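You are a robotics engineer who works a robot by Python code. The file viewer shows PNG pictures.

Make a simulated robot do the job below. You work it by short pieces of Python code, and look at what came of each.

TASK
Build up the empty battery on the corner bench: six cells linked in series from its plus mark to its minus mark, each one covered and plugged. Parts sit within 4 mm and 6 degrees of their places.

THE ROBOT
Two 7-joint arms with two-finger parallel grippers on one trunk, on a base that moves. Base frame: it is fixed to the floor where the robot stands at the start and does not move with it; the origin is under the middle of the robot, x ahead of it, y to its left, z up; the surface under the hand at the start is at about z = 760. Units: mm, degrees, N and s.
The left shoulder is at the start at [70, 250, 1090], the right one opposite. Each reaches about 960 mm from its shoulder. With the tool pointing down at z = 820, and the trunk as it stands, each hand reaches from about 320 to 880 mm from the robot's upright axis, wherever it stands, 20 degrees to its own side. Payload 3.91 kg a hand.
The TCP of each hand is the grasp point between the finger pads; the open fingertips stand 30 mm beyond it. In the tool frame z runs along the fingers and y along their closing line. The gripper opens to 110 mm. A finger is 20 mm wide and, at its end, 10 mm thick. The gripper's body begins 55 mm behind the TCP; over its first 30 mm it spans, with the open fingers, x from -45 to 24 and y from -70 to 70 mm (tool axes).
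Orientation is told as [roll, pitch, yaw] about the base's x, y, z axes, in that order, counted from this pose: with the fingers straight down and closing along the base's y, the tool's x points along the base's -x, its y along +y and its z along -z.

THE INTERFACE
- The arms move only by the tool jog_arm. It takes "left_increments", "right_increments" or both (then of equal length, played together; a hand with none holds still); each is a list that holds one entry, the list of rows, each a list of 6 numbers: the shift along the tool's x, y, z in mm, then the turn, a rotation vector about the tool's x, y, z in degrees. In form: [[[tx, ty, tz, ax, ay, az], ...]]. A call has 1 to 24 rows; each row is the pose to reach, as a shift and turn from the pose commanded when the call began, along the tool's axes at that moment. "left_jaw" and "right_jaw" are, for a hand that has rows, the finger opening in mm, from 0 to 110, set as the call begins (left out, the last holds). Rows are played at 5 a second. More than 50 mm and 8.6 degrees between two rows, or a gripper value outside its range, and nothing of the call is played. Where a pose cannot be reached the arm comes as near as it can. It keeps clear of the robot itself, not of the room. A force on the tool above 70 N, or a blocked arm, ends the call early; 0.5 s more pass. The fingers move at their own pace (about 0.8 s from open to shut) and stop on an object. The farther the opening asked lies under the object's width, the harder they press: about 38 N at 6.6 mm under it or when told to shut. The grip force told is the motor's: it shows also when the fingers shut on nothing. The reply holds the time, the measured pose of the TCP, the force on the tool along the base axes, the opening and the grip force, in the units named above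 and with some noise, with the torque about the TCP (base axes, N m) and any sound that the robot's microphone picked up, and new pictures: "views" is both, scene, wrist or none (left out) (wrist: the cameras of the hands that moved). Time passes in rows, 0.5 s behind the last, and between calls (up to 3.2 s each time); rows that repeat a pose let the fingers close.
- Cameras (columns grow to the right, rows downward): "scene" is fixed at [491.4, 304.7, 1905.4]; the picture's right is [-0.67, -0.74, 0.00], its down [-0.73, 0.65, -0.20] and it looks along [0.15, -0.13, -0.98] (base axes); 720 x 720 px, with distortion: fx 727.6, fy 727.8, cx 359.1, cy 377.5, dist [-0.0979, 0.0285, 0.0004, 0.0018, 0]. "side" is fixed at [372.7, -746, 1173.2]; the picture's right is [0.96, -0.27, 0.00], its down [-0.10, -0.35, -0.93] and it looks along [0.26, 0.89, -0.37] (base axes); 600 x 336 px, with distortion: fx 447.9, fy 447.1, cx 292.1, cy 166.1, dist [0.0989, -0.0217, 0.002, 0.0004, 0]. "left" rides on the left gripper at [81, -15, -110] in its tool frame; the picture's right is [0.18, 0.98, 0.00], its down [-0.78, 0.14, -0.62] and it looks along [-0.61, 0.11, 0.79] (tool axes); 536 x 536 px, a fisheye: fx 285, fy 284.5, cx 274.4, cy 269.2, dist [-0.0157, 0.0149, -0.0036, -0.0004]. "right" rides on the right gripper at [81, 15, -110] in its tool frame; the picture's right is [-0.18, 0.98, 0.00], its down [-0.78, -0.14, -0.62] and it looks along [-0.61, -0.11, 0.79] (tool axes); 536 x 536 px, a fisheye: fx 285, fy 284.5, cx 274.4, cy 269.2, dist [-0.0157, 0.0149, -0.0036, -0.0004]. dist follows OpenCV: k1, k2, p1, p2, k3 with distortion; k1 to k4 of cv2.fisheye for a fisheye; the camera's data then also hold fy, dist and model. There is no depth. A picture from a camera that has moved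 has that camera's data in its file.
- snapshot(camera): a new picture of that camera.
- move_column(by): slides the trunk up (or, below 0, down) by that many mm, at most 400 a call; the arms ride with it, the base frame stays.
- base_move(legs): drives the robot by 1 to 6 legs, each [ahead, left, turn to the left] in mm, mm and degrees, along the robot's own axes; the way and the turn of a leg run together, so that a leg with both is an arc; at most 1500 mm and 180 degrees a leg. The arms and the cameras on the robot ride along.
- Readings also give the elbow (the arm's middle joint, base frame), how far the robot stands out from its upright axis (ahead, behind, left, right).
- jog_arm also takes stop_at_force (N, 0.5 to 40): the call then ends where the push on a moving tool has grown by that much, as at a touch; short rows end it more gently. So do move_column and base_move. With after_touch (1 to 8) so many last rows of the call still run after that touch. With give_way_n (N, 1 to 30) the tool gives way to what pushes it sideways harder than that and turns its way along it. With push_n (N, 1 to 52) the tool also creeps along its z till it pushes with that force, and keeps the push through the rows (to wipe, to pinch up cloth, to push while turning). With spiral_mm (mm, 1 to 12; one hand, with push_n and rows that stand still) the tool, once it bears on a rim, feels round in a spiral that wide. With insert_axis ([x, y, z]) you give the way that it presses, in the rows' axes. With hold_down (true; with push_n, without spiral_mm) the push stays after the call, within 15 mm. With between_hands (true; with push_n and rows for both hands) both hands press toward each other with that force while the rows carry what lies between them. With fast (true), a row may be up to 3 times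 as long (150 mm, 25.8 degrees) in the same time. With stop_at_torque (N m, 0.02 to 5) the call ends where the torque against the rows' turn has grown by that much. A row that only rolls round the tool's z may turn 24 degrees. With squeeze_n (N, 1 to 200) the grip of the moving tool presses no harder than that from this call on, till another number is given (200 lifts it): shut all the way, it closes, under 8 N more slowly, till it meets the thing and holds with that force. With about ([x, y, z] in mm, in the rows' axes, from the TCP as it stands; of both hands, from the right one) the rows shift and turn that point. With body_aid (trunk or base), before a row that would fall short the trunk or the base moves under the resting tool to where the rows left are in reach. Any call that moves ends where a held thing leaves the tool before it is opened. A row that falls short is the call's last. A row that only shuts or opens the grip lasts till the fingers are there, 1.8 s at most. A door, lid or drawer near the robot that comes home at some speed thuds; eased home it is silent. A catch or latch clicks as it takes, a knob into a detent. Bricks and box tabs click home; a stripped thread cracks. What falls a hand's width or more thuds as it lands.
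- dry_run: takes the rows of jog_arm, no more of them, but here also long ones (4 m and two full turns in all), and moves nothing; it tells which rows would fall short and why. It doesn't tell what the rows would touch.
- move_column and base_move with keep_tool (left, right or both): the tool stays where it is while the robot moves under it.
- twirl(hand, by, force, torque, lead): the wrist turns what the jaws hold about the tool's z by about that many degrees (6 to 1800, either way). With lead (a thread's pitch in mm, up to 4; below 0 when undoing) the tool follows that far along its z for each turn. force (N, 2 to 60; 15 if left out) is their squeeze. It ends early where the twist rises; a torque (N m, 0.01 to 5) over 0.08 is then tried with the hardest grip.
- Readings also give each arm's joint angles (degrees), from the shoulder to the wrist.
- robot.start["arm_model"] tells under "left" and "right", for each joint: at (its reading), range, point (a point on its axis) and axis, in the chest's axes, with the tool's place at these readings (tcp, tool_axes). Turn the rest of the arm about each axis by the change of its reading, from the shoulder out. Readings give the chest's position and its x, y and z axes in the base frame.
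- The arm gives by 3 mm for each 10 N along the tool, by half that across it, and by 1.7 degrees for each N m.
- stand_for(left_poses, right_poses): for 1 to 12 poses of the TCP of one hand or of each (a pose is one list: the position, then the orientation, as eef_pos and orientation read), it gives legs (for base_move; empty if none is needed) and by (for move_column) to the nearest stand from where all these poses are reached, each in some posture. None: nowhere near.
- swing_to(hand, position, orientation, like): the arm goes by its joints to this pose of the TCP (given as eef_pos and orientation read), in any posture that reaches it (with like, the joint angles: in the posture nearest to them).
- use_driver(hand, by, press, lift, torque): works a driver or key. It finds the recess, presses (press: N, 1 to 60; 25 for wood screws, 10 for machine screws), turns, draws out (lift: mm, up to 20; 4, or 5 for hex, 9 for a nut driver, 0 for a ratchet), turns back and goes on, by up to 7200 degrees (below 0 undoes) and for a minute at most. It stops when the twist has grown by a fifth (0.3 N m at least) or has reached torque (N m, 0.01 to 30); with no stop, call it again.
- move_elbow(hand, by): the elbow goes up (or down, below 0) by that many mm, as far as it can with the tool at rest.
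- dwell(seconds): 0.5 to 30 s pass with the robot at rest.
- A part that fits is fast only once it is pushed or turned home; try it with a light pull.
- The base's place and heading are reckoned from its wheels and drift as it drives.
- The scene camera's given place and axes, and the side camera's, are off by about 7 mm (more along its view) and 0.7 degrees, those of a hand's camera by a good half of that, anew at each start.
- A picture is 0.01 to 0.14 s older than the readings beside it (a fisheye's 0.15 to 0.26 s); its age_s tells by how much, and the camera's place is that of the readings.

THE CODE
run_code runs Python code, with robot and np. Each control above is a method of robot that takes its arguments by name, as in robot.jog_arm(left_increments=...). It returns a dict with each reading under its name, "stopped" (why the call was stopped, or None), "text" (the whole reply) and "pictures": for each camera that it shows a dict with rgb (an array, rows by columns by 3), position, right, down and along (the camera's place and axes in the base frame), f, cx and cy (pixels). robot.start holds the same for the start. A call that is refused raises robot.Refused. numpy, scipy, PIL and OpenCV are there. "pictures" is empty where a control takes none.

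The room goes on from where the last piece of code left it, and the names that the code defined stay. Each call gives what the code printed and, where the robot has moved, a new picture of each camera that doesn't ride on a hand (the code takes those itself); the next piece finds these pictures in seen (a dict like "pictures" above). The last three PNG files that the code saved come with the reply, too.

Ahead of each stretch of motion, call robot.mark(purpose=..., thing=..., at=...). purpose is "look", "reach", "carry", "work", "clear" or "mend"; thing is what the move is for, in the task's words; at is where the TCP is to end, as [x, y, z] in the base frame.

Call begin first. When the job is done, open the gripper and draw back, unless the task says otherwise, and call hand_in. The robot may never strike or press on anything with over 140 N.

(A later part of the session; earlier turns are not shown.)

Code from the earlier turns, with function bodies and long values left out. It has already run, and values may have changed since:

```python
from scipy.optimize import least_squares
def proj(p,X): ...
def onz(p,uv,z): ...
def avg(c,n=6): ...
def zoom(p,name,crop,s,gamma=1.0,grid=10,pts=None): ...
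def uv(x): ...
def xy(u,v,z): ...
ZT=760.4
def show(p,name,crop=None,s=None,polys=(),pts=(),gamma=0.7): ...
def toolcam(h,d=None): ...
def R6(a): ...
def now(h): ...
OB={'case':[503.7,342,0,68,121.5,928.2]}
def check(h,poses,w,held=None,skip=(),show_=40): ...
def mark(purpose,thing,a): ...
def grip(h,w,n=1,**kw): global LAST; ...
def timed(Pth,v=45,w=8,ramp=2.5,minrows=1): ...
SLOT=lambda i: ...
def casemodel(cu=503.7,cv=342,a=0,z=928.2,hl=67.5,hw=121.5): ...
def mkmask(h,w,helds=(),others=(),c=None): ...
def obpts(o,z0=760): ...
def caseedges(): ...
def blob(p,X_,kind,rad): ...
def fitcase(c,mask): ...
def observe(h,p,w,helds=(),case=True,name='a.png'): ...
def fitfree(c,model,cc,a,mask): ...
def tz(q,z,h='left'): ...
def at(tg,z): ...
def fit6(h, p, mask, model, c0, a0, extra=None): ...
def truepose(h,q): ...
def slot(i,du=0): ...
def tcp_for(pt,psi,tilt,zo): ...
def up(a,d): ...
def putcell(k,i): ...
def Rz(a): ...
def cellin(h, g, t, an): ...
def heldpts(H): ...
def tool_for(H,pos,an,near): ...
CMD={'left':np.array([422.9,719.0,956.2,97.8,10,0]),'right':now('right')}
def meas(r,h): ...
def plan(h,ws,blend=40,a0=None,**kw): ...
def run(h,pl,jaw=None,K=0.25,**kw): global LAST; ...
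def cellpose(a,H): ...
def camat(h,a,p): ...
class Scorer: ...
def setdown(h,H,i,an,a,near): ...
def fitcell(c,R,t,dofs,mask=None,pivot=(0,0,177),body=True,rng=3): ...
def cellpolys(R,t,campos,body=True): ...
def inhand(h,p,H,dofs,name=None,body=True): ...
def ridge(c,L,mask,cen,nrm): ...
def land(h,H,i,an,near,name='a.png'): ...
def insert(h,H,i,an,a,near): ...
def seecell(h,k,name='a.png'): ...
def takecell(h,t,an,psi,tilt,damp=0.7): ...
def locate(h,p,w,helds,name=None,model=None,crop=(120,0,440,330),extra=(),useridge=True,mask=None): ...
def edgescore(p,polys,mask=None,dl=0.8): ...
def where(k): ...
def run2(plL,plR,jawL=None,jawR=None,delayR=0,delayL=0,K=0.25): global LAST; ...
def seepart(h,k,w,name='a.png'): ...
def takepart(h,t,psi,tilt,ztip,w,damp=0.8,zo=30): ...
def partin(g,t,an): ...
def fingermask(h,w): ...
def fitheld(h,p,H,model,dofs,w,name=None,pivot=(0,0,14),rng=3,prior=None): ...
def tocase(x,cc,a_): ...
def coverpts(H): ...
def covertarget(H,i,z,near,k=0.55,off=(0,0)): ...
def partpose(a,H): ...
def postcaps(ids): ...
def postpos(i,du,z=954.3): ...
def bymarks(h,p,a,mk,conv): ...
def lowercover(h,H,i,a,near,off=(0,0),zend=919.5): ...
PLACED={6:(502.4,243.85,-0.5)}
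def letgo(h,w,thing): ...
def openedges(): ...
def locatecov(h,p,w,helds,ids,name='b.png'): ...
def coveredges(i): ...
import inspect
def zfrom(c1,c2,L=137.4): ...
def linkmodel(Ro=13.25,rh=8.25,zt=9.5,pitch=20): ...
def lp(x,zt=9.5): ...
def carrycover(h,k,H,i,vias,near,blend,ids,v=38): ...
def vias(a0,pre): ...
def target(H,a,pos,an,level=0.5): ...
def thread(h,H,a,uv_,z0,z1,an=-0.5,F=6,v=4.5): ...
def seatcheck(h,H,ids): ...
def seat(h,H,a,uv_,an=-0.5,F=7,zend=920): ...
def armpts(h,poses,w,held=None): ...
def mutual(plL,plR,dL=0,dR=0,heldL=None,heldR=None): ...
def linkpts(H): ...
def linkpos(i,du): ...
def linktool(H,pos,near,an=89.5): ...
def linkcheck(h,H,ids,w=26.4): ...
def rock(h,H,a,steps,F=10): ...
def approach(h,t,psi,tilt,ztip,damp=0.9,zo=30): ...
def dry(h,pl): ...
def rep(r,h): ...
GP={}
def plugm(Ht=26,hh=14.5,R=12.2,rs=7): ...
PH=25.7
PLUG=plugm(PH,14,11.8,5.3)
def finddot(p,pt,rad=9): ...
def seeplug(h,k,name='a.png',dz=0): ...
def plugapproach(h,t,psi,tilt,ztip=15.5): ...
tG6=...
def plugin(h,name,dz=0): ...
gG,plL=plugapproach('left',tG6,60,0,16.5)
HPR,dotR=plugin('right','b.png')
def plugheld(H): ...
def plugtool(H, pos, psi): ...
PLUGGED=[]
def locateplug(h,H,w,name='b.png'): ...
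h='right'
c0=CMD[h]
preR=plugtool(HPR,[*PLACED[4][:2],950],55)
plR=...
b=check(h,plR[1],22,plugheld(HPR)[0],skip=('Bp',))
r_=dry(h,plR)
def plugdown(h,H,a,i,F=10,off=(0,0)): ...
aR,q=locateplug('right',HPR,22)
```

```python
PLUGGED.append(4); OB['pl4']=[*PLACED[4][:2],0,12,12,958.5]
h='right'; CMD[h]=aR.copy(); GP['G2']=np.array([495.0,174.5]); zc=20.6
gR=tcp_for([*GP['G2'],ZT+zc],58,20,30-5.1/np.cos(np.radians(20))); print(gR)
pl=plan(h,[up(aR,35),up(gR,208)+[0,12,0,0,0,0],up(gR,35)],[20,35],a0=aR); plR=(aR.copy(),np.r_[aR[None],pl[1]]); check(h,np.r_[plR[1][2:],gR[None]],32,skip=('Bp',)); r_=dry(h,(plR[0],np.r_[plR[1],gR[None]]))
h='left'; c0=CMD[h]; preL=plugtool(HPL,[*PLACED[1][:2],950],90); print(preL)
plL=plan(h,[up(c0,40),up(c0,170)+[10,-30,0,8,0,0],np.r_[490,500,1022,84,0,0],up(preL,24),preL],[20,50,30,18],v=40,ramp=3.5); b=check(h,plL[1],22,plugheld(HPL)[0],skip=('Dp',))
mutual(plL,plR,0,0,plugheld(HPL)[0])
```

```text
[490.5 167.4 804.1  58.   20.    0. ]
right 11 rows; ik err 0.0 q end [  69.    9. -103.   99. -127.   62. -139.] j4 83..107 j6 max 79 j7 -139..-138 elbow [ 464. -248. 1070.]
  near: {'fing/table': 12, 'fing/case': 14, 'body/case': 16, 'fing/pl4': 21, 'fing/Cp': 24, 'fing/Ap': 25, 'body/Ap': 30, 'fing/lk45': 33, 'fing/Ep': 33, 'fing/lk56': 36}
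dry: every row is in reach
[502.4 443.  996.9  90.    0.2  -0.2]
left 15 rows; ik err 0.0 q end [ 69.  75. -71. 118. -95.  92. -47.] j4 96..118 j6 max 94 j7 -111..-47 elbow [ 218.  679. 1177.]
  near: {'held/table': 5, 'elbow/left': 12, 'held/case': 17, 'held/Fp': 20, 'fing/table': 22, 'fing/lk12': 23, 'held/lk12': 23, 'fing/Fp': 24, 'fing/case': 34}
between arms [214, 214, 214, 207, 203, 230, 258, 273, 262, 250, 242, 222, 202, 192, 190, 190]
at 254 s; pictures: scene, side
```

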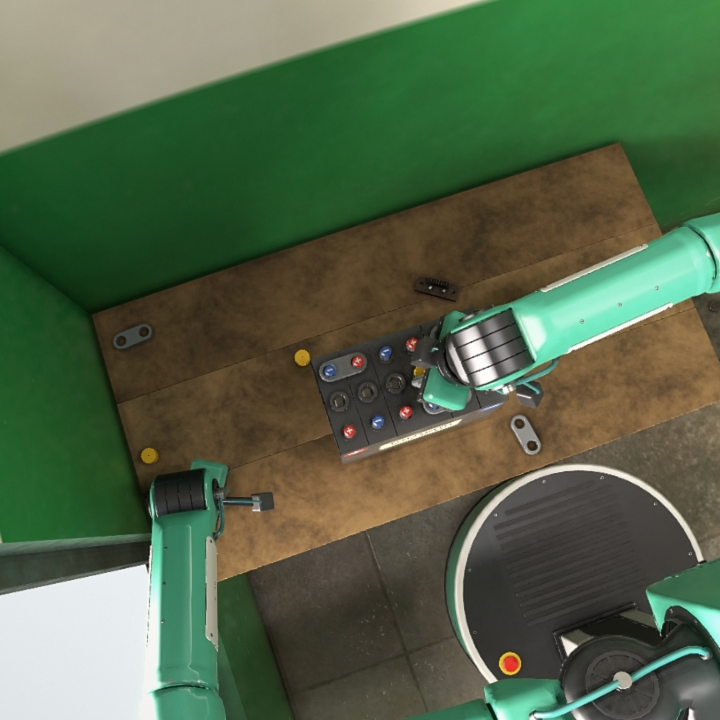

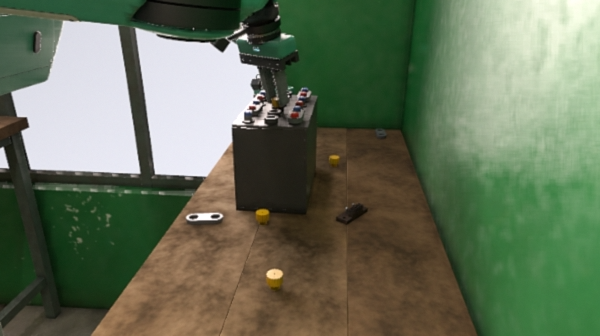

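```python
mark('carry','plug',up(preL,-18)); r=run2(plL,plR,None,32)
if not r['stopped']:
    tG2=seeplug('right','G2','a.png')
    a,q=locateplug('left',HPL,21.5); print(PLACED[1])
```

```text
left t 257.1 | at [499.2, 444.0, 996.6, 90.2, 0.3, -0.2] | F [-0.7  0.4 -0.4] open 21.2 grip 37.9 elbow [ 214.  679. 1177.] q [65, 75, -67, 119, -96, 92, -47]
    miss [-2.6, 0.7, -1.1, 0.1, 0.1, -0.0]
right t 257.1 | at [490.6, 165.8, 841.3, 58.2, 20.1, 0.2] | F [-0.9  0.1  0.3] open 31.6 grip 0.1 elbow [ 470. -255. 1095.] q [72, 10, -102, 102, -125, 64, -138]
    miss [-0.3, -1.8, 1.8, 0.2, 0.1, 0.1]
G2 at [493.63, 174.76, 786.1] map [495.  174.5] dot [269.1 202.9] 16.0 now-cmd [0.1, -1.2, 1.8, 0.2, 0.1, 0.1]
a.png crop (229, 157, 309, 237) s 10
true [502.18, 443.16, 995.01, 89.63, 0.29, -0.34] vs cmd [0.4, -0.1, -1.6, -0.4, 0.1, -0.1] scores [(-386, [1.4, -0.3, -1.2]), (-386, [1.4, -0.3, -1.2]), (-386, [1.4, -0.3, -1.2])]
b.png crop (120, 0, 440, 330) s 4
dot [274.9 239. ] was [274.9 239. ]
plug foot at [502.33, 443.61, 948.1] up [ 0.1 -0.1]
(502.7, 443.4, -0.6)
at 257 s; pictures: scene, side, a.png, b.png
```

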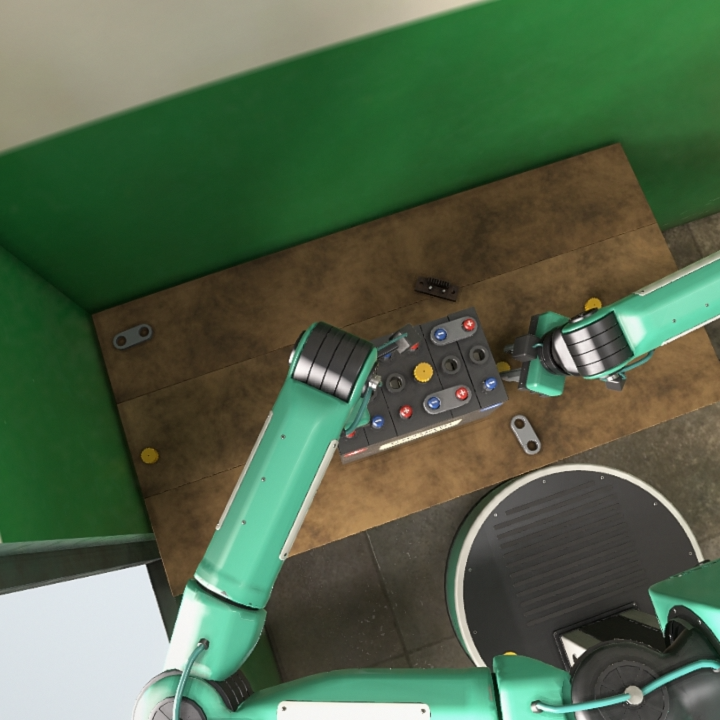

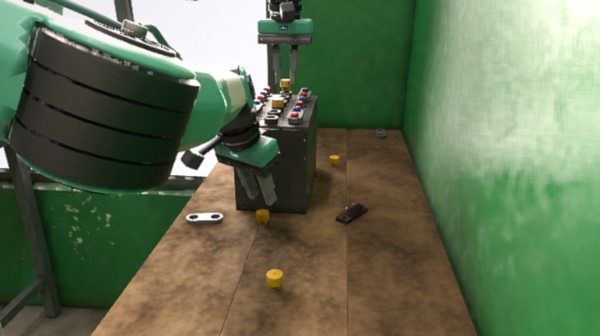

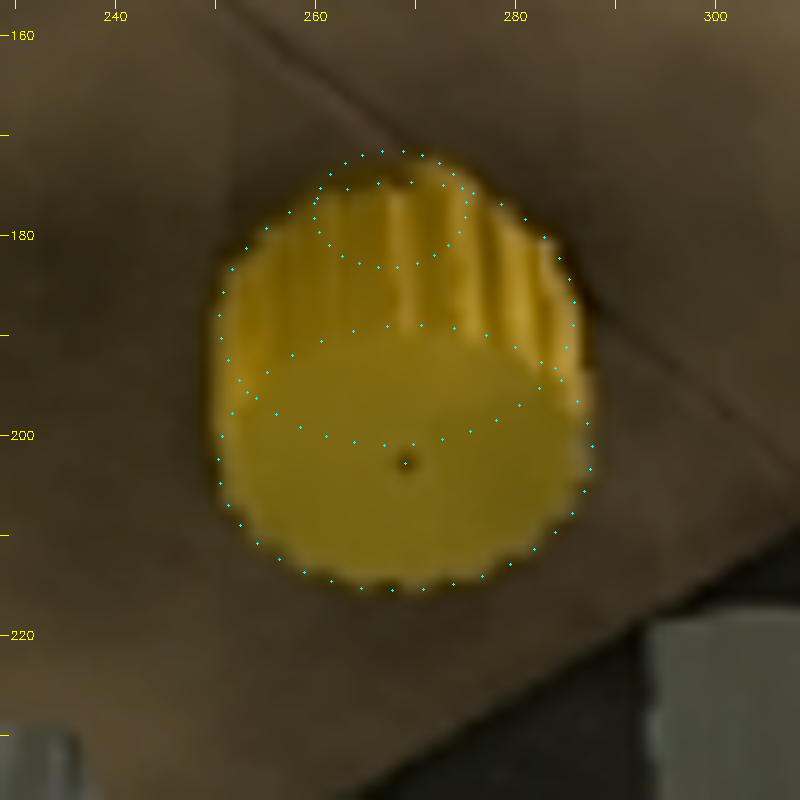

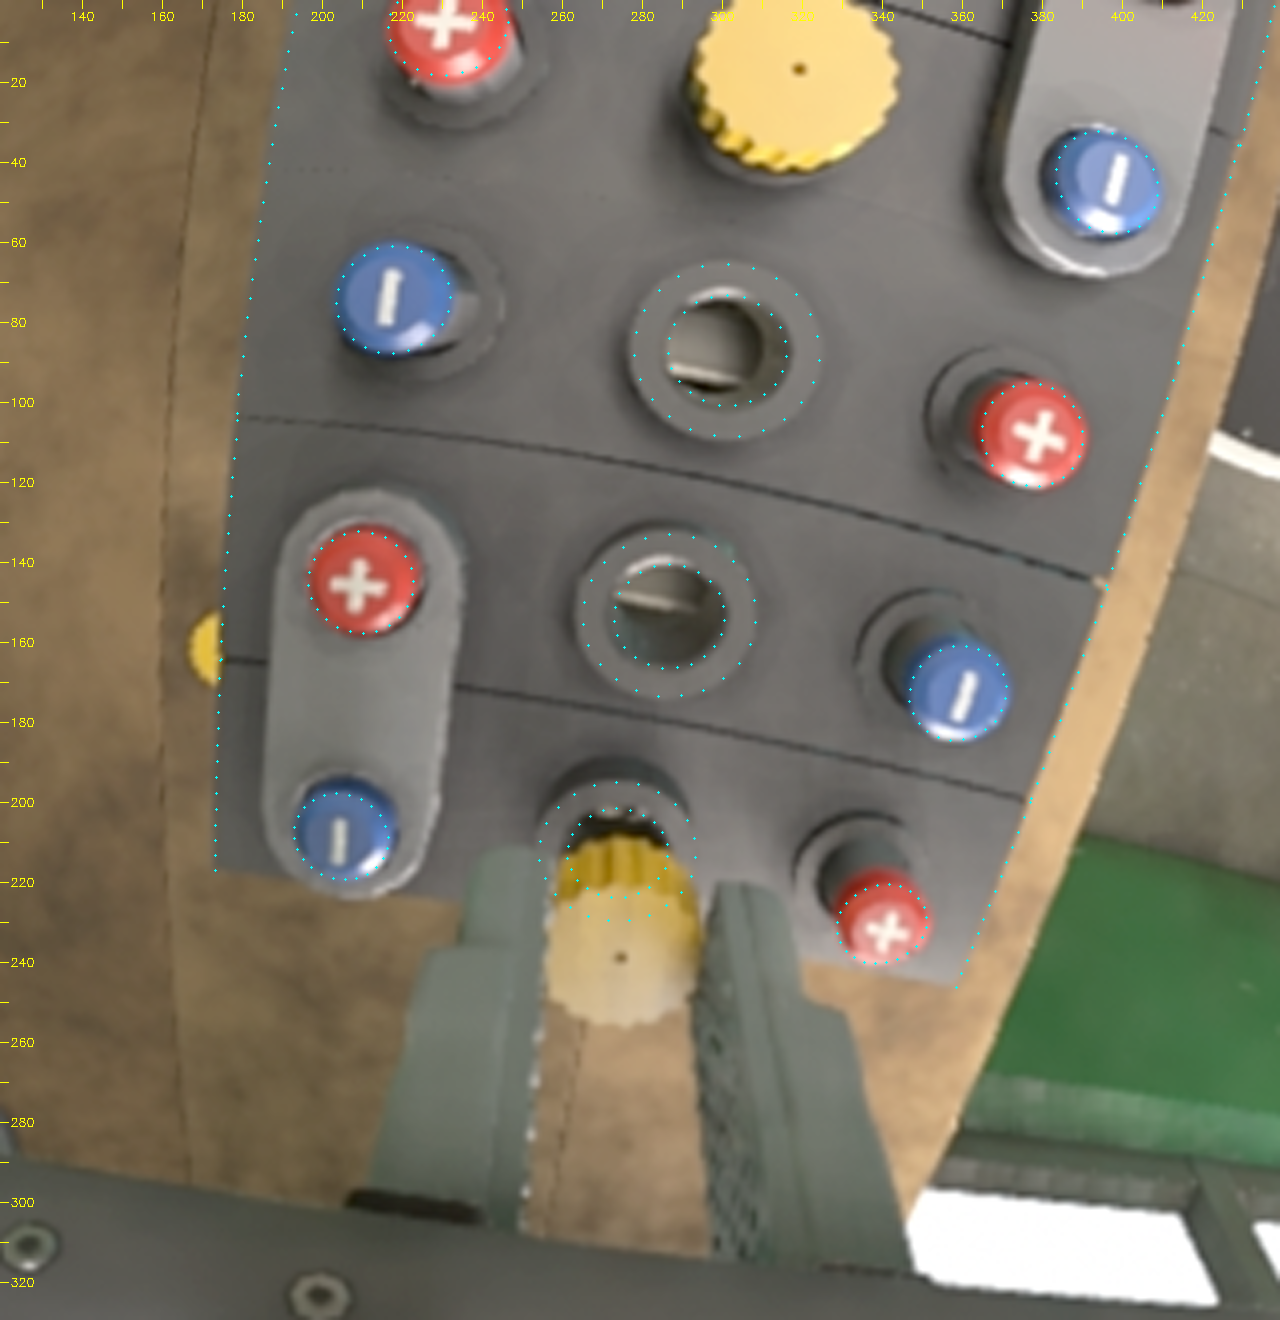

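```python
r=plugdown('left',HPL,a,1); snapL='snap' in r['text']
a,q=locateplug('left',HPL,21.5)
gR,pl=plugapproach('right',tG2,58,20,15.8); b=check('right',pl[1],32)
mark('reach','plug',gR); r=run('right',pl,32); r=grip('right',0)
HPR,dotR=plugin('right','a.png')
```

```text
left t 258.6 | at [501.9, 441.7, 990.6, 90.0, 0.2, -0.3] | F [-1.4 -2.5 -0.4] open 21.2 grip 37.9 elbow [ 216.  675. 1174.] q [64, 75, -67, 119, -97, 92, -47]
    ["stopped in row 5 (left hand): the force on the tool changed by as much as was asked; the commanded pose now lies on the row's line, as far along as the tool got"]
    miss [-0.1, -1.8, 16.4, 0.4, -0.1, 0.1]
true [503.85, 441.85, 988.52, 90.1, 0.13, -0.53] vs cmd [1.3, -1.1, 0.7, 0.5, -0.2, -0.2] scores [(-370, [1.4, -0.2, -0.3]), (-370, [1.4, -0.2, -0.3]), (-370, [1.4, -0.2, -0.3])]
b.png crop (120, 0, 440, 330) s 4
dot [274.9 239. ] was [274.9 239. ]
plug foot at [503.84, 442.18, 941.6] up [0.3 0.1]
right 6 rows; ik err 0.0 q end [  68.    8. -104.   98. -127.   61. -139.] j4 98..101 j6 max 64 j7 -139..-139 elbow [ 463. -245. 1072.]
  near: {'fing/table': 10, 'body/case': 16, 'fing/case': 21, 'body/Ap': 32, 'fing/Ap': 37}
right t 260.1 | at [488.4, 166.9, 803.6, 58.2, 20.1, 0.2] | F [0.4 0.8 0.2] open 31.6 grip 0.0 elbow [ 464. -249. 1073.] q [69, 9, -104, 99, -128, 62, -138]
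    miss [-1.3, -1.5, 1.5, 0.4, 0.1, 0.1]
right t 260.7 | at [488.9, 166.7, 803.7, 58.2, 20.0, 0.2] | F [0.3 0.3 0.1] open 21.8 grip 37.6 elbow [ 464. -249. 1073.] q [69, 9, -104, 99, -128, 62, -138]
    ['right_mean force: [-0.08, -0.07, 0.07]']
right plug origin in tool [8.07, 0.35, 43.11] dot [267.9 249. ] 10.9
a.png crop (227, 201, 307, 281) s 10
at 261 s; pictures: scene, side, b.png, a.png
```

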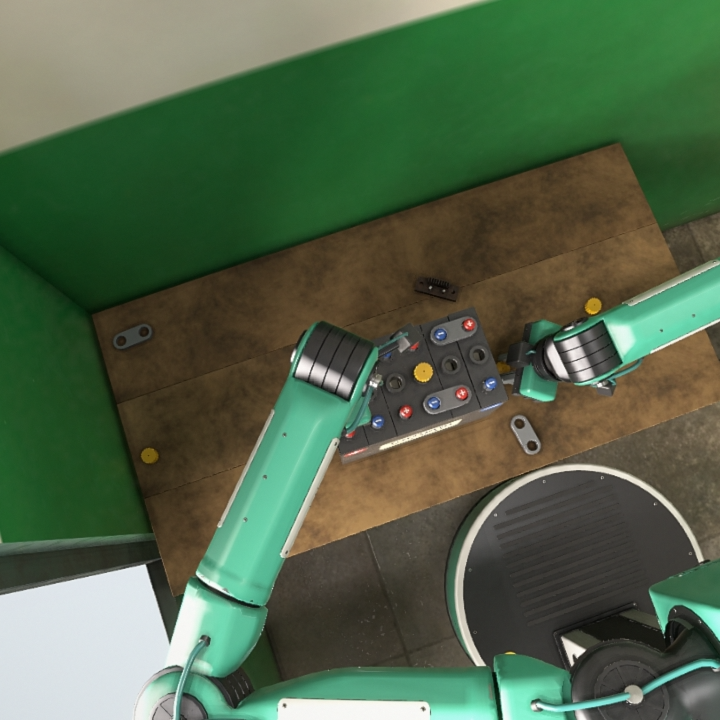

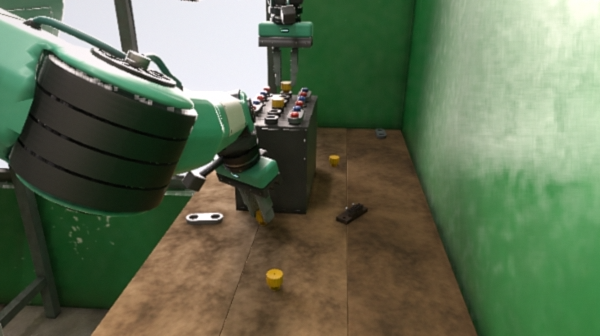

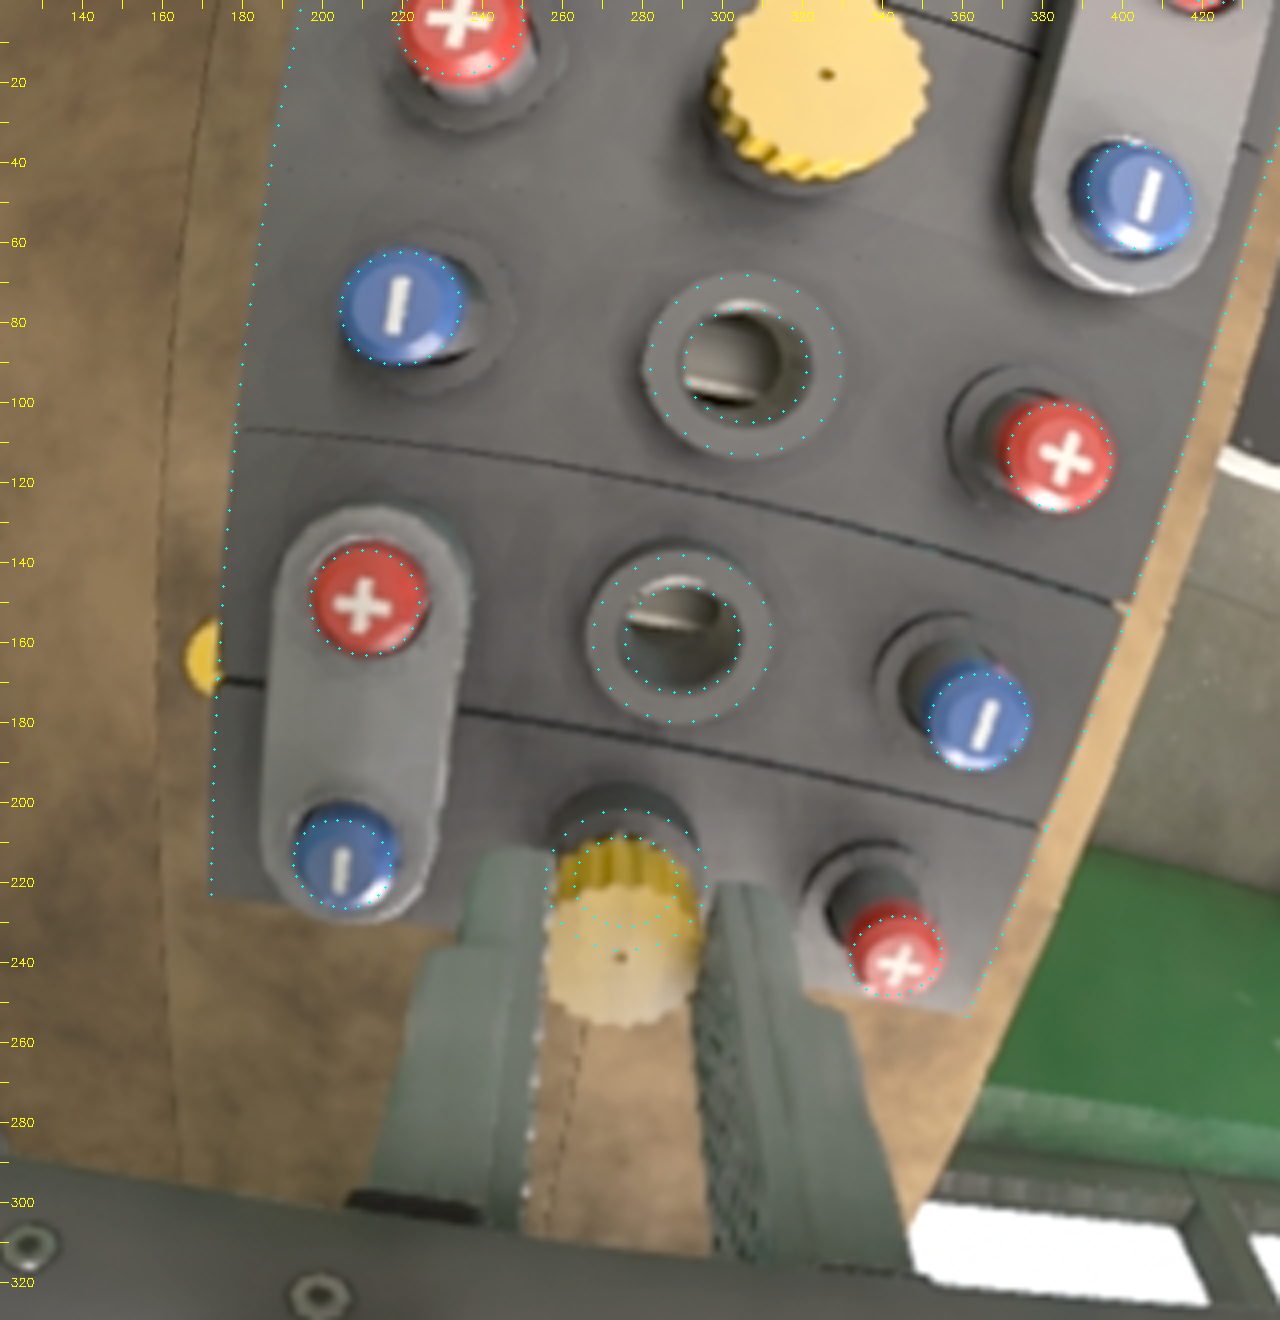

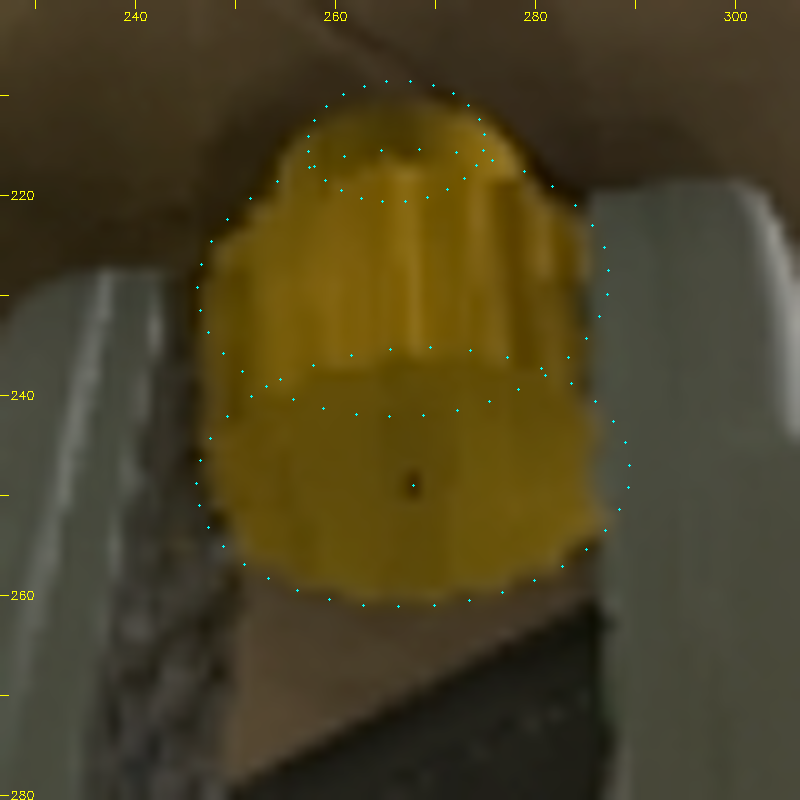

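```python
h='left'; mark('mend','plug',up(a,-9)); CMD[h]=a.copy()
r=run(h,(a.copy(),np.array([a+[-.6,.5,1.2,0,0,0],a+[-1.2,.9,1.0,0,0,0]])),K=0)
a,q=locateplug('left',HPL,21.5); print(PLACED[1])
```

```text
left t 261.2 | at [501.2, 442.8, 990.8, 90.0, 0.1, -0.3] | F [ 1.2 -3.6 -1.2] open 21.2 grip 38.3 elbow [ 217.  679. 1176.] q [64, 75, -67, 119, -97, 92, -47]
    miss [-1.2, -0.4, 1.6, -0.1, -0.0, 0.3]
true [503.31, 442.23, 989.75, 90.05, 0.05, -0.52] vs cmd [0.7, -0.5, 0.2, -0.0, -0.1, 0.0] scores [(-376, [1.3, -0.3, -0.6]), (-376, [1.3, -0.3, -0.6]), (-320, [0.4, 1.2, 0.0])]
b.png crop (120, 0, 440, 330) s 4
dot [274.9 239. ] was [274.9 239. ]
plug foot at [503.31, 442.49, 942.83] up [0.3 0.1]
(502.7, 443.4, -0.6)
at 261 s; pictures: scene, side, b.png
```

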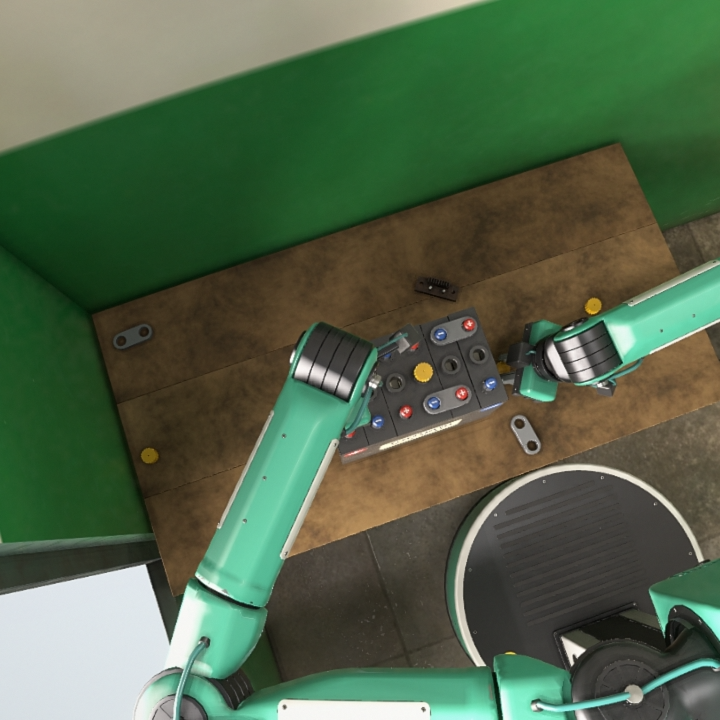

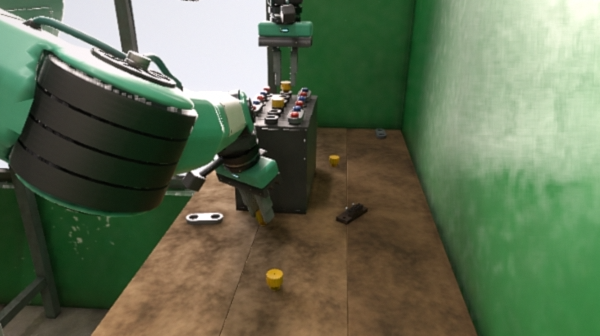

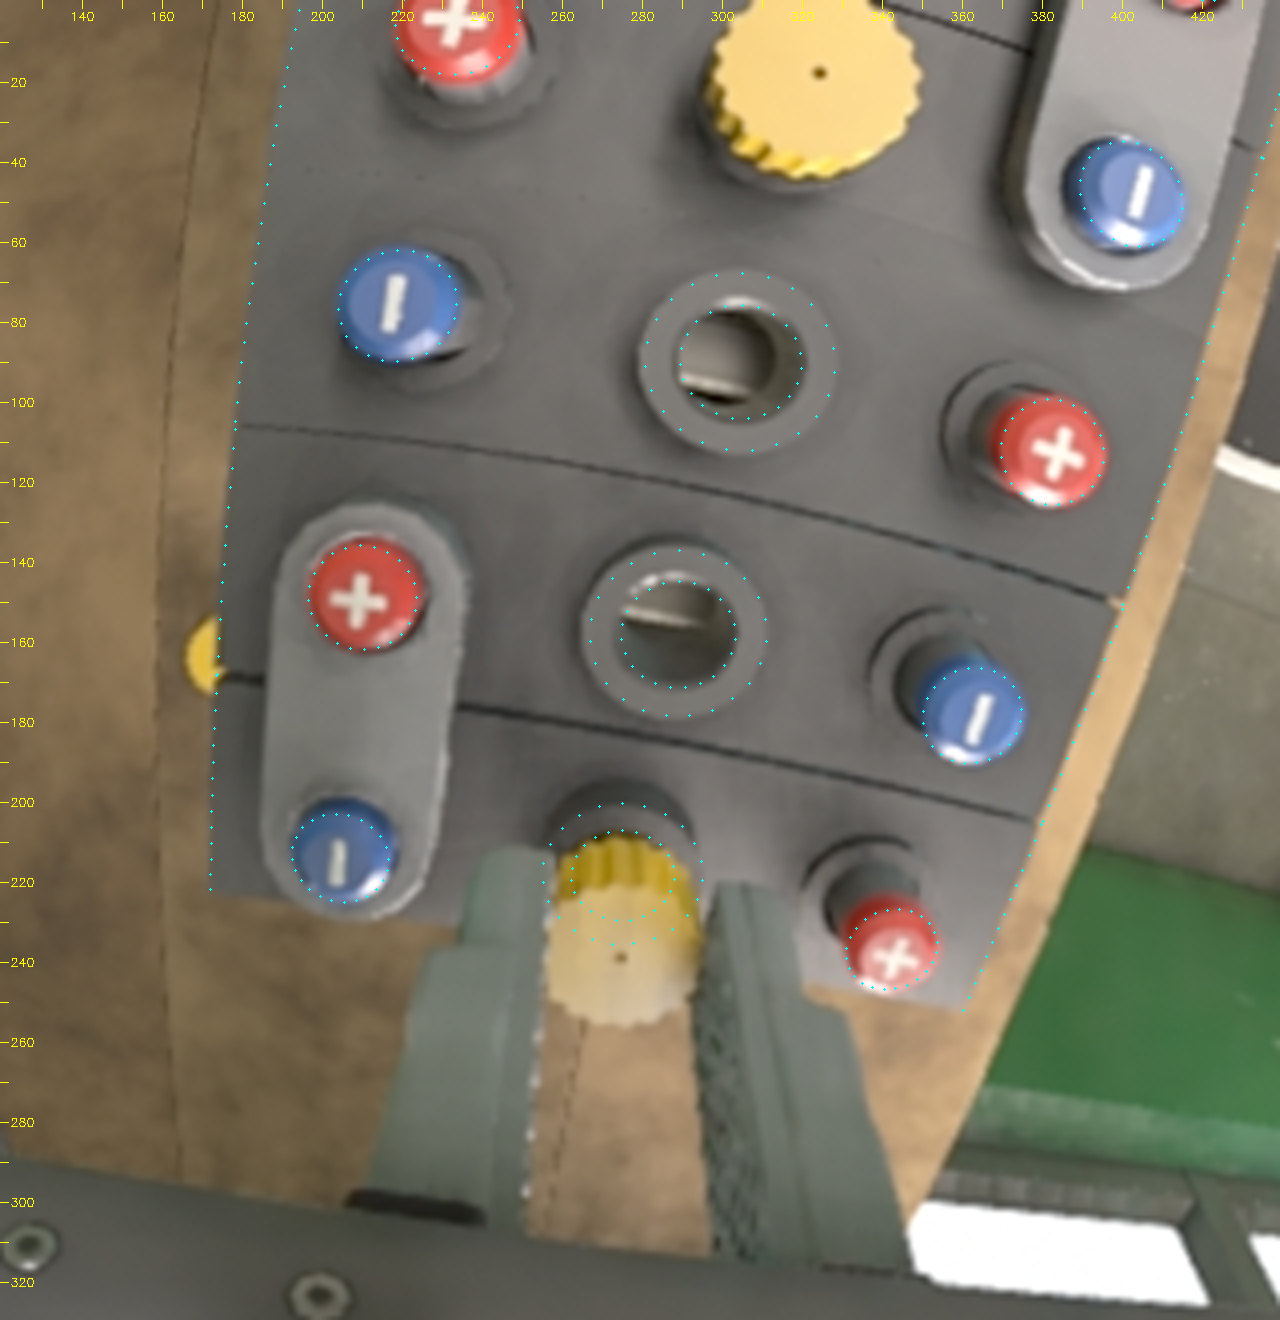

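```python
h='left'; mark('work','plug',up(a,-9)); CMD[h]=a.copy()
P_=np.array([a+[.2,-1.0,dz,0,0,0] for dz in(-.5,-4,-8,-12,-16)])
r=run(h,(a.copy(),P_),K=0,stop_at_force=18); CMD[h][2]=meas(r,h)[2]-2
a,q=locateplug('left',HPL,21.5); print(PLACED[1])
```

```text
left t 263.0 | at [501.1, 442.6, 983.5, 90.1, 0.1, -0.1] | F [ 0.5 -5.3  2.2] open 21.2 grip 38.4 elbow [ 213.  674. 1173.] q [63, 75, -67, 119, -98, 91, -47]
    ['heard: snap', "stopped in row 5 (left hand): the force on the tool changed by as much as was asked; the commanded pose now lies on the row's line, as far along as the tool got"]
    miss [-1.7, 0.3, 9.5, 0.1, 0.1, 0.4]
true [503.0, 441.48, 982.35, 90.05, 0.07, -0.4] vs cmd [-0.5, 0.2, 1.1, -0.0, 0.0, 0.1] scores [(-359, [0.4, 0.1, 0.1]), (-359, [0.4, 0.1, 0.1]), (-359, [0.4, 0.1, 0.1])]
b.png crop (120, 0, 440, 330) s 4
dot [274.9 239.1] was [274.9 239. ]
plug foot at [503.1, 441.75, 935.43] up [0.2 0.1]
(502.7, 443.4, -0.6)
at 263 s; pictures: scene, side, b.png
```

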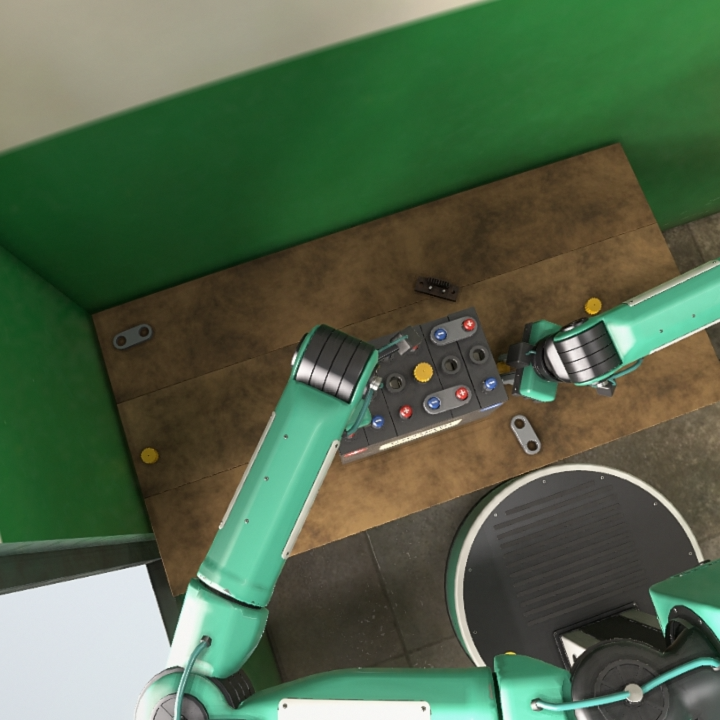

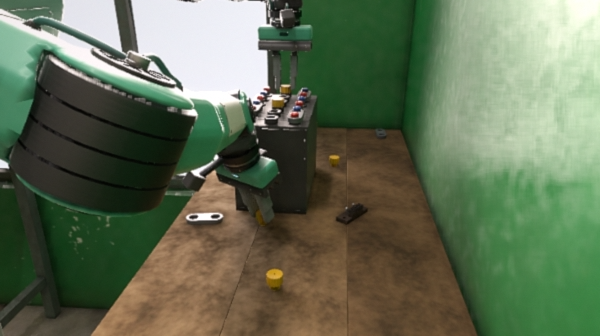

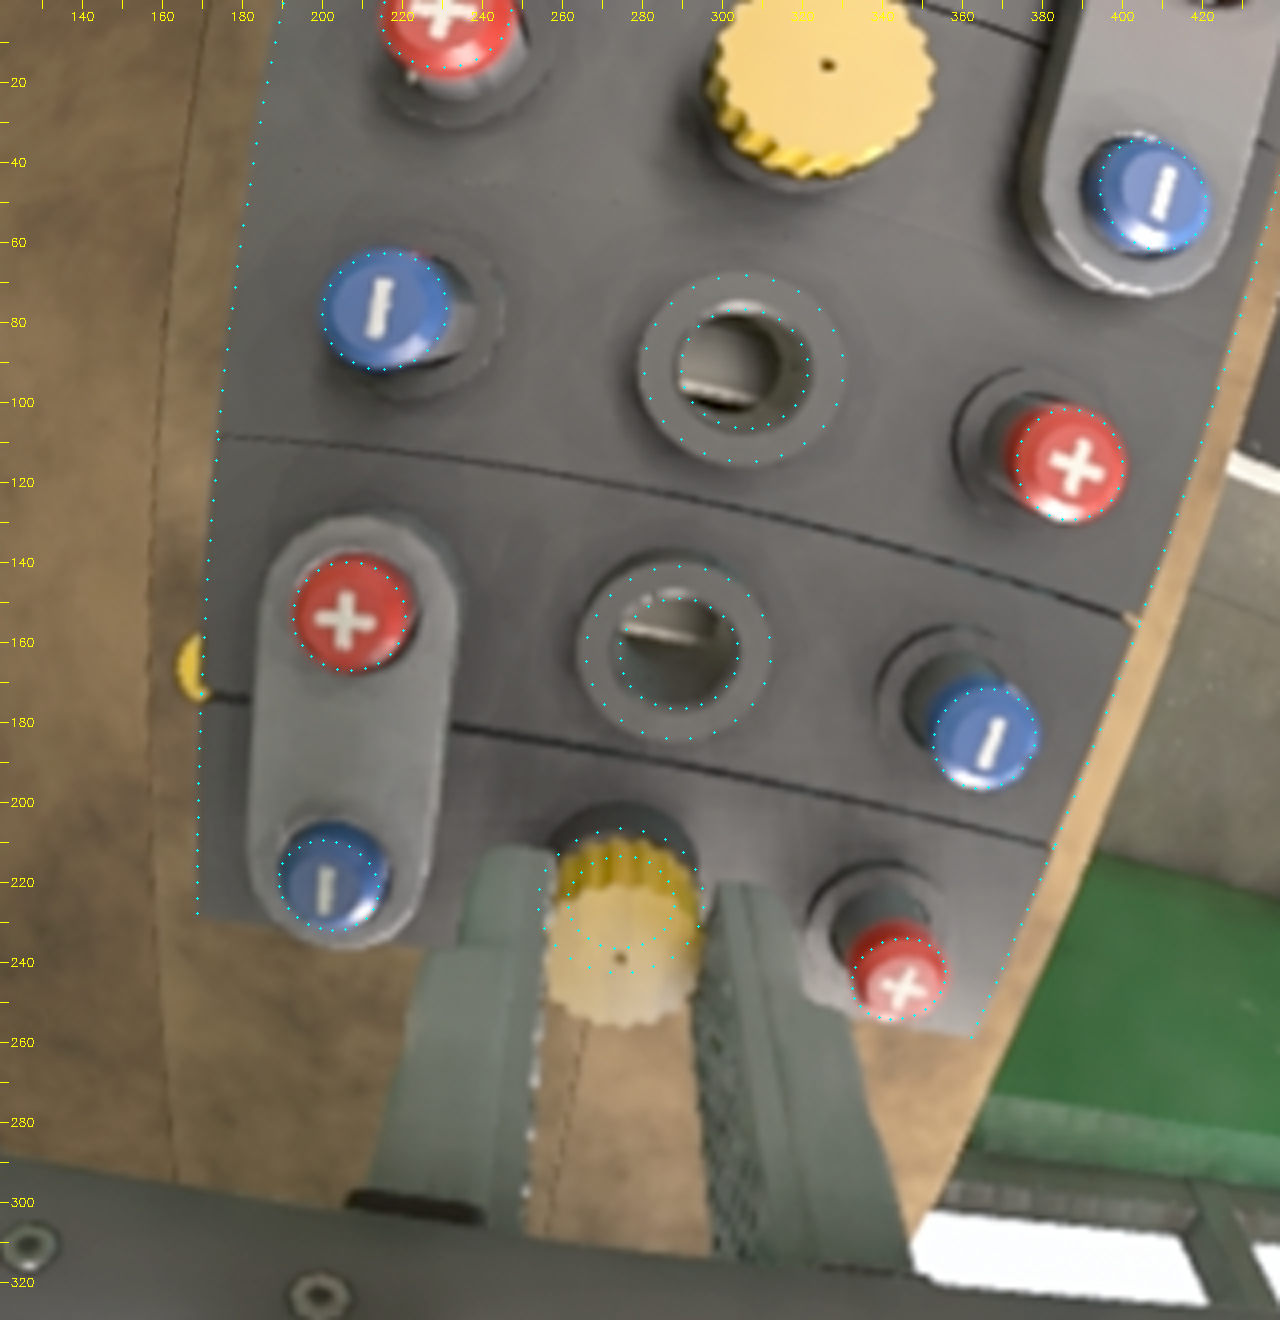

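```python
PLUGGED.append(1); OB['pl1']=[*PLACED[1][:2],0,12,12,958.5]
def pluggrasp(k,psi,tilt,ztip=15):
    zc=(ztip+PH)/2; return tcp_for([*GP[k],ZT+zc],psi,tilt,30-(zc-ztip)/np.cos(np.radians(tilt)))
h='left'; CMD[h]=a.copy(); GP['G5']=np.array([543.,749.5]); gG=pluggrasp('G5',90,15,14.5)
pl=plan(h,[up(a,32),np.r_[520,560,1005,90,6,0],up(gG,130)+[0,-15,0,0,0,0],up(gG,35)],[20,50,50],a0=a); plL=(a.copy(),np.r_[a[None]+[0,-.8,0,0,0,0],pl[1]]); bL=check(h,np.r_[plL[1][3:],gG[None]],32); r_=dry(h,(plL[0],np.r_[plL[1],gG[None]]))
h='right'; c0=CMD[h]; preR=plugtool(HPR,[PLACED[5][0]-.5,PLACED[5][1]-1.5,952],58); print(preR)
plR=plan(h,[up(c0,40),up(c0,205)+[0,5,0,0,0,0],up(preR,24),preR],[20,40,18],v=40,ramp=3.5); b=check(h,plR[1],22,plugheld(HPR)[0],skip=('Cp',))
d=mutual(plL,plR,0,0,None,plugheld(HPR)[0])
if d>40 and 'every row' in r_['text'] and min(v for k,v in list(b.items())+list(bL.items()) if k[1]!='table')>6:
    mark('carry','plug',up(preR,-18)); r=run2(plL,plR,32,None)
    if not r['stopped']:
        tG5=seeplug('left','G5','a.png',-1.4)
        aR,q=locateplug('right',HPR,22); print(PLACED[5])
```

```text
left 12 rows; ik err 0.0 q end [  52.   74.  -76.   74. -110.   66.  -83.] j4 74..114 j6 max 94 j7 -84..-55 elbow [ 207.  674. 1143.]
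  near: {'fing/table': 12, 'body/left': 17, 'elbow/left': 22, 'fing/left': 28, 'wrist/left': 32, 'fing/pl1': 36}
dry: every row is in reach
[497.1 276.5 995.3  58.   20.    0.2]
right 13 rows; ik err 0.0 q end [  84.   -6.  -91.   92. -109.   74. -139.] j4 92..107 j6 max 76 j7 -139..-137 elbow [ 490. -148. 1178.]
  near: {'held/table': 4, 'fing/pl4': 14, 'body/case': 16, 'fing/table': 16, 'held/Ap': 16, 'fing/Ap': 17, 'held/pl4': 17, 'held/case': 19, 'fing/lk45': 20, 'fing/Bp': 20, 'fing/case': 21, 'held/Bp': 23, 'held/lk45': 23, 'fing/lk56': 25, 'held/lk56': 25, 'body/Ap': 31}
between arms [195, 187, 181, 185, 205, 227, 244, 244, 242, 252, 276, 288, 291, 293, 293]
left t 267.0 | at [543.0, 745.8, 842.5, 89.9, 15.1, 0.0] | F [-0.6 -0.3  0.2] open 31.6 grip 0.1 elbow [ 195.  681. 1161.] q [53, 77, -73, 78, -110, 70, -83]
    miss [0.1, 2.2, 2.9, -0.1, 0.1, 0.1]
right t 267.0 | at [495.9, 275.1, 997.3, 58.3, 20.1, 0.1] | F [-0.8  0.3 -0.5] open 21.8 grip 38.4 elbow [ 490. -150. 1182.] q [84, -5, -91, 94, -109, 74, -138]
    miss [-1.4, -1.7, 1.7, 0.3, 0.0, -0.0]
G5 at [541.45, 749.75, 784.7] map [543.  749.5] dot [280.9 194.9] 17.4 now-cmd [-0.1, 2.0, 2.9, -0.1, 0.1, 0.0]
a.png crop (240, 149, 320, 229) s 10
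true [495.85, 276.83, 994.18, 58.14, 19.95, 0.18] vs cmd [-0.9, 0.7, -1.5, 0.1, -0.1, 0.0] scores [(-516, [-0.3, 1.4, -2.1]), (-516, [-0.4, 1.4, -2.1]), (-412, [0.6, 4.0, 1.4])]
b.png crop (120, 0, 440, 330) s 4
dot [268.1 249. ] was [267.9 249. ]
plug foot at [499.43, 282.98, 950.9] up [0.  0.1]
(501.2, 284.2, -0.5)
at 267 s; pictures: scene, side, a.png, b.png
```

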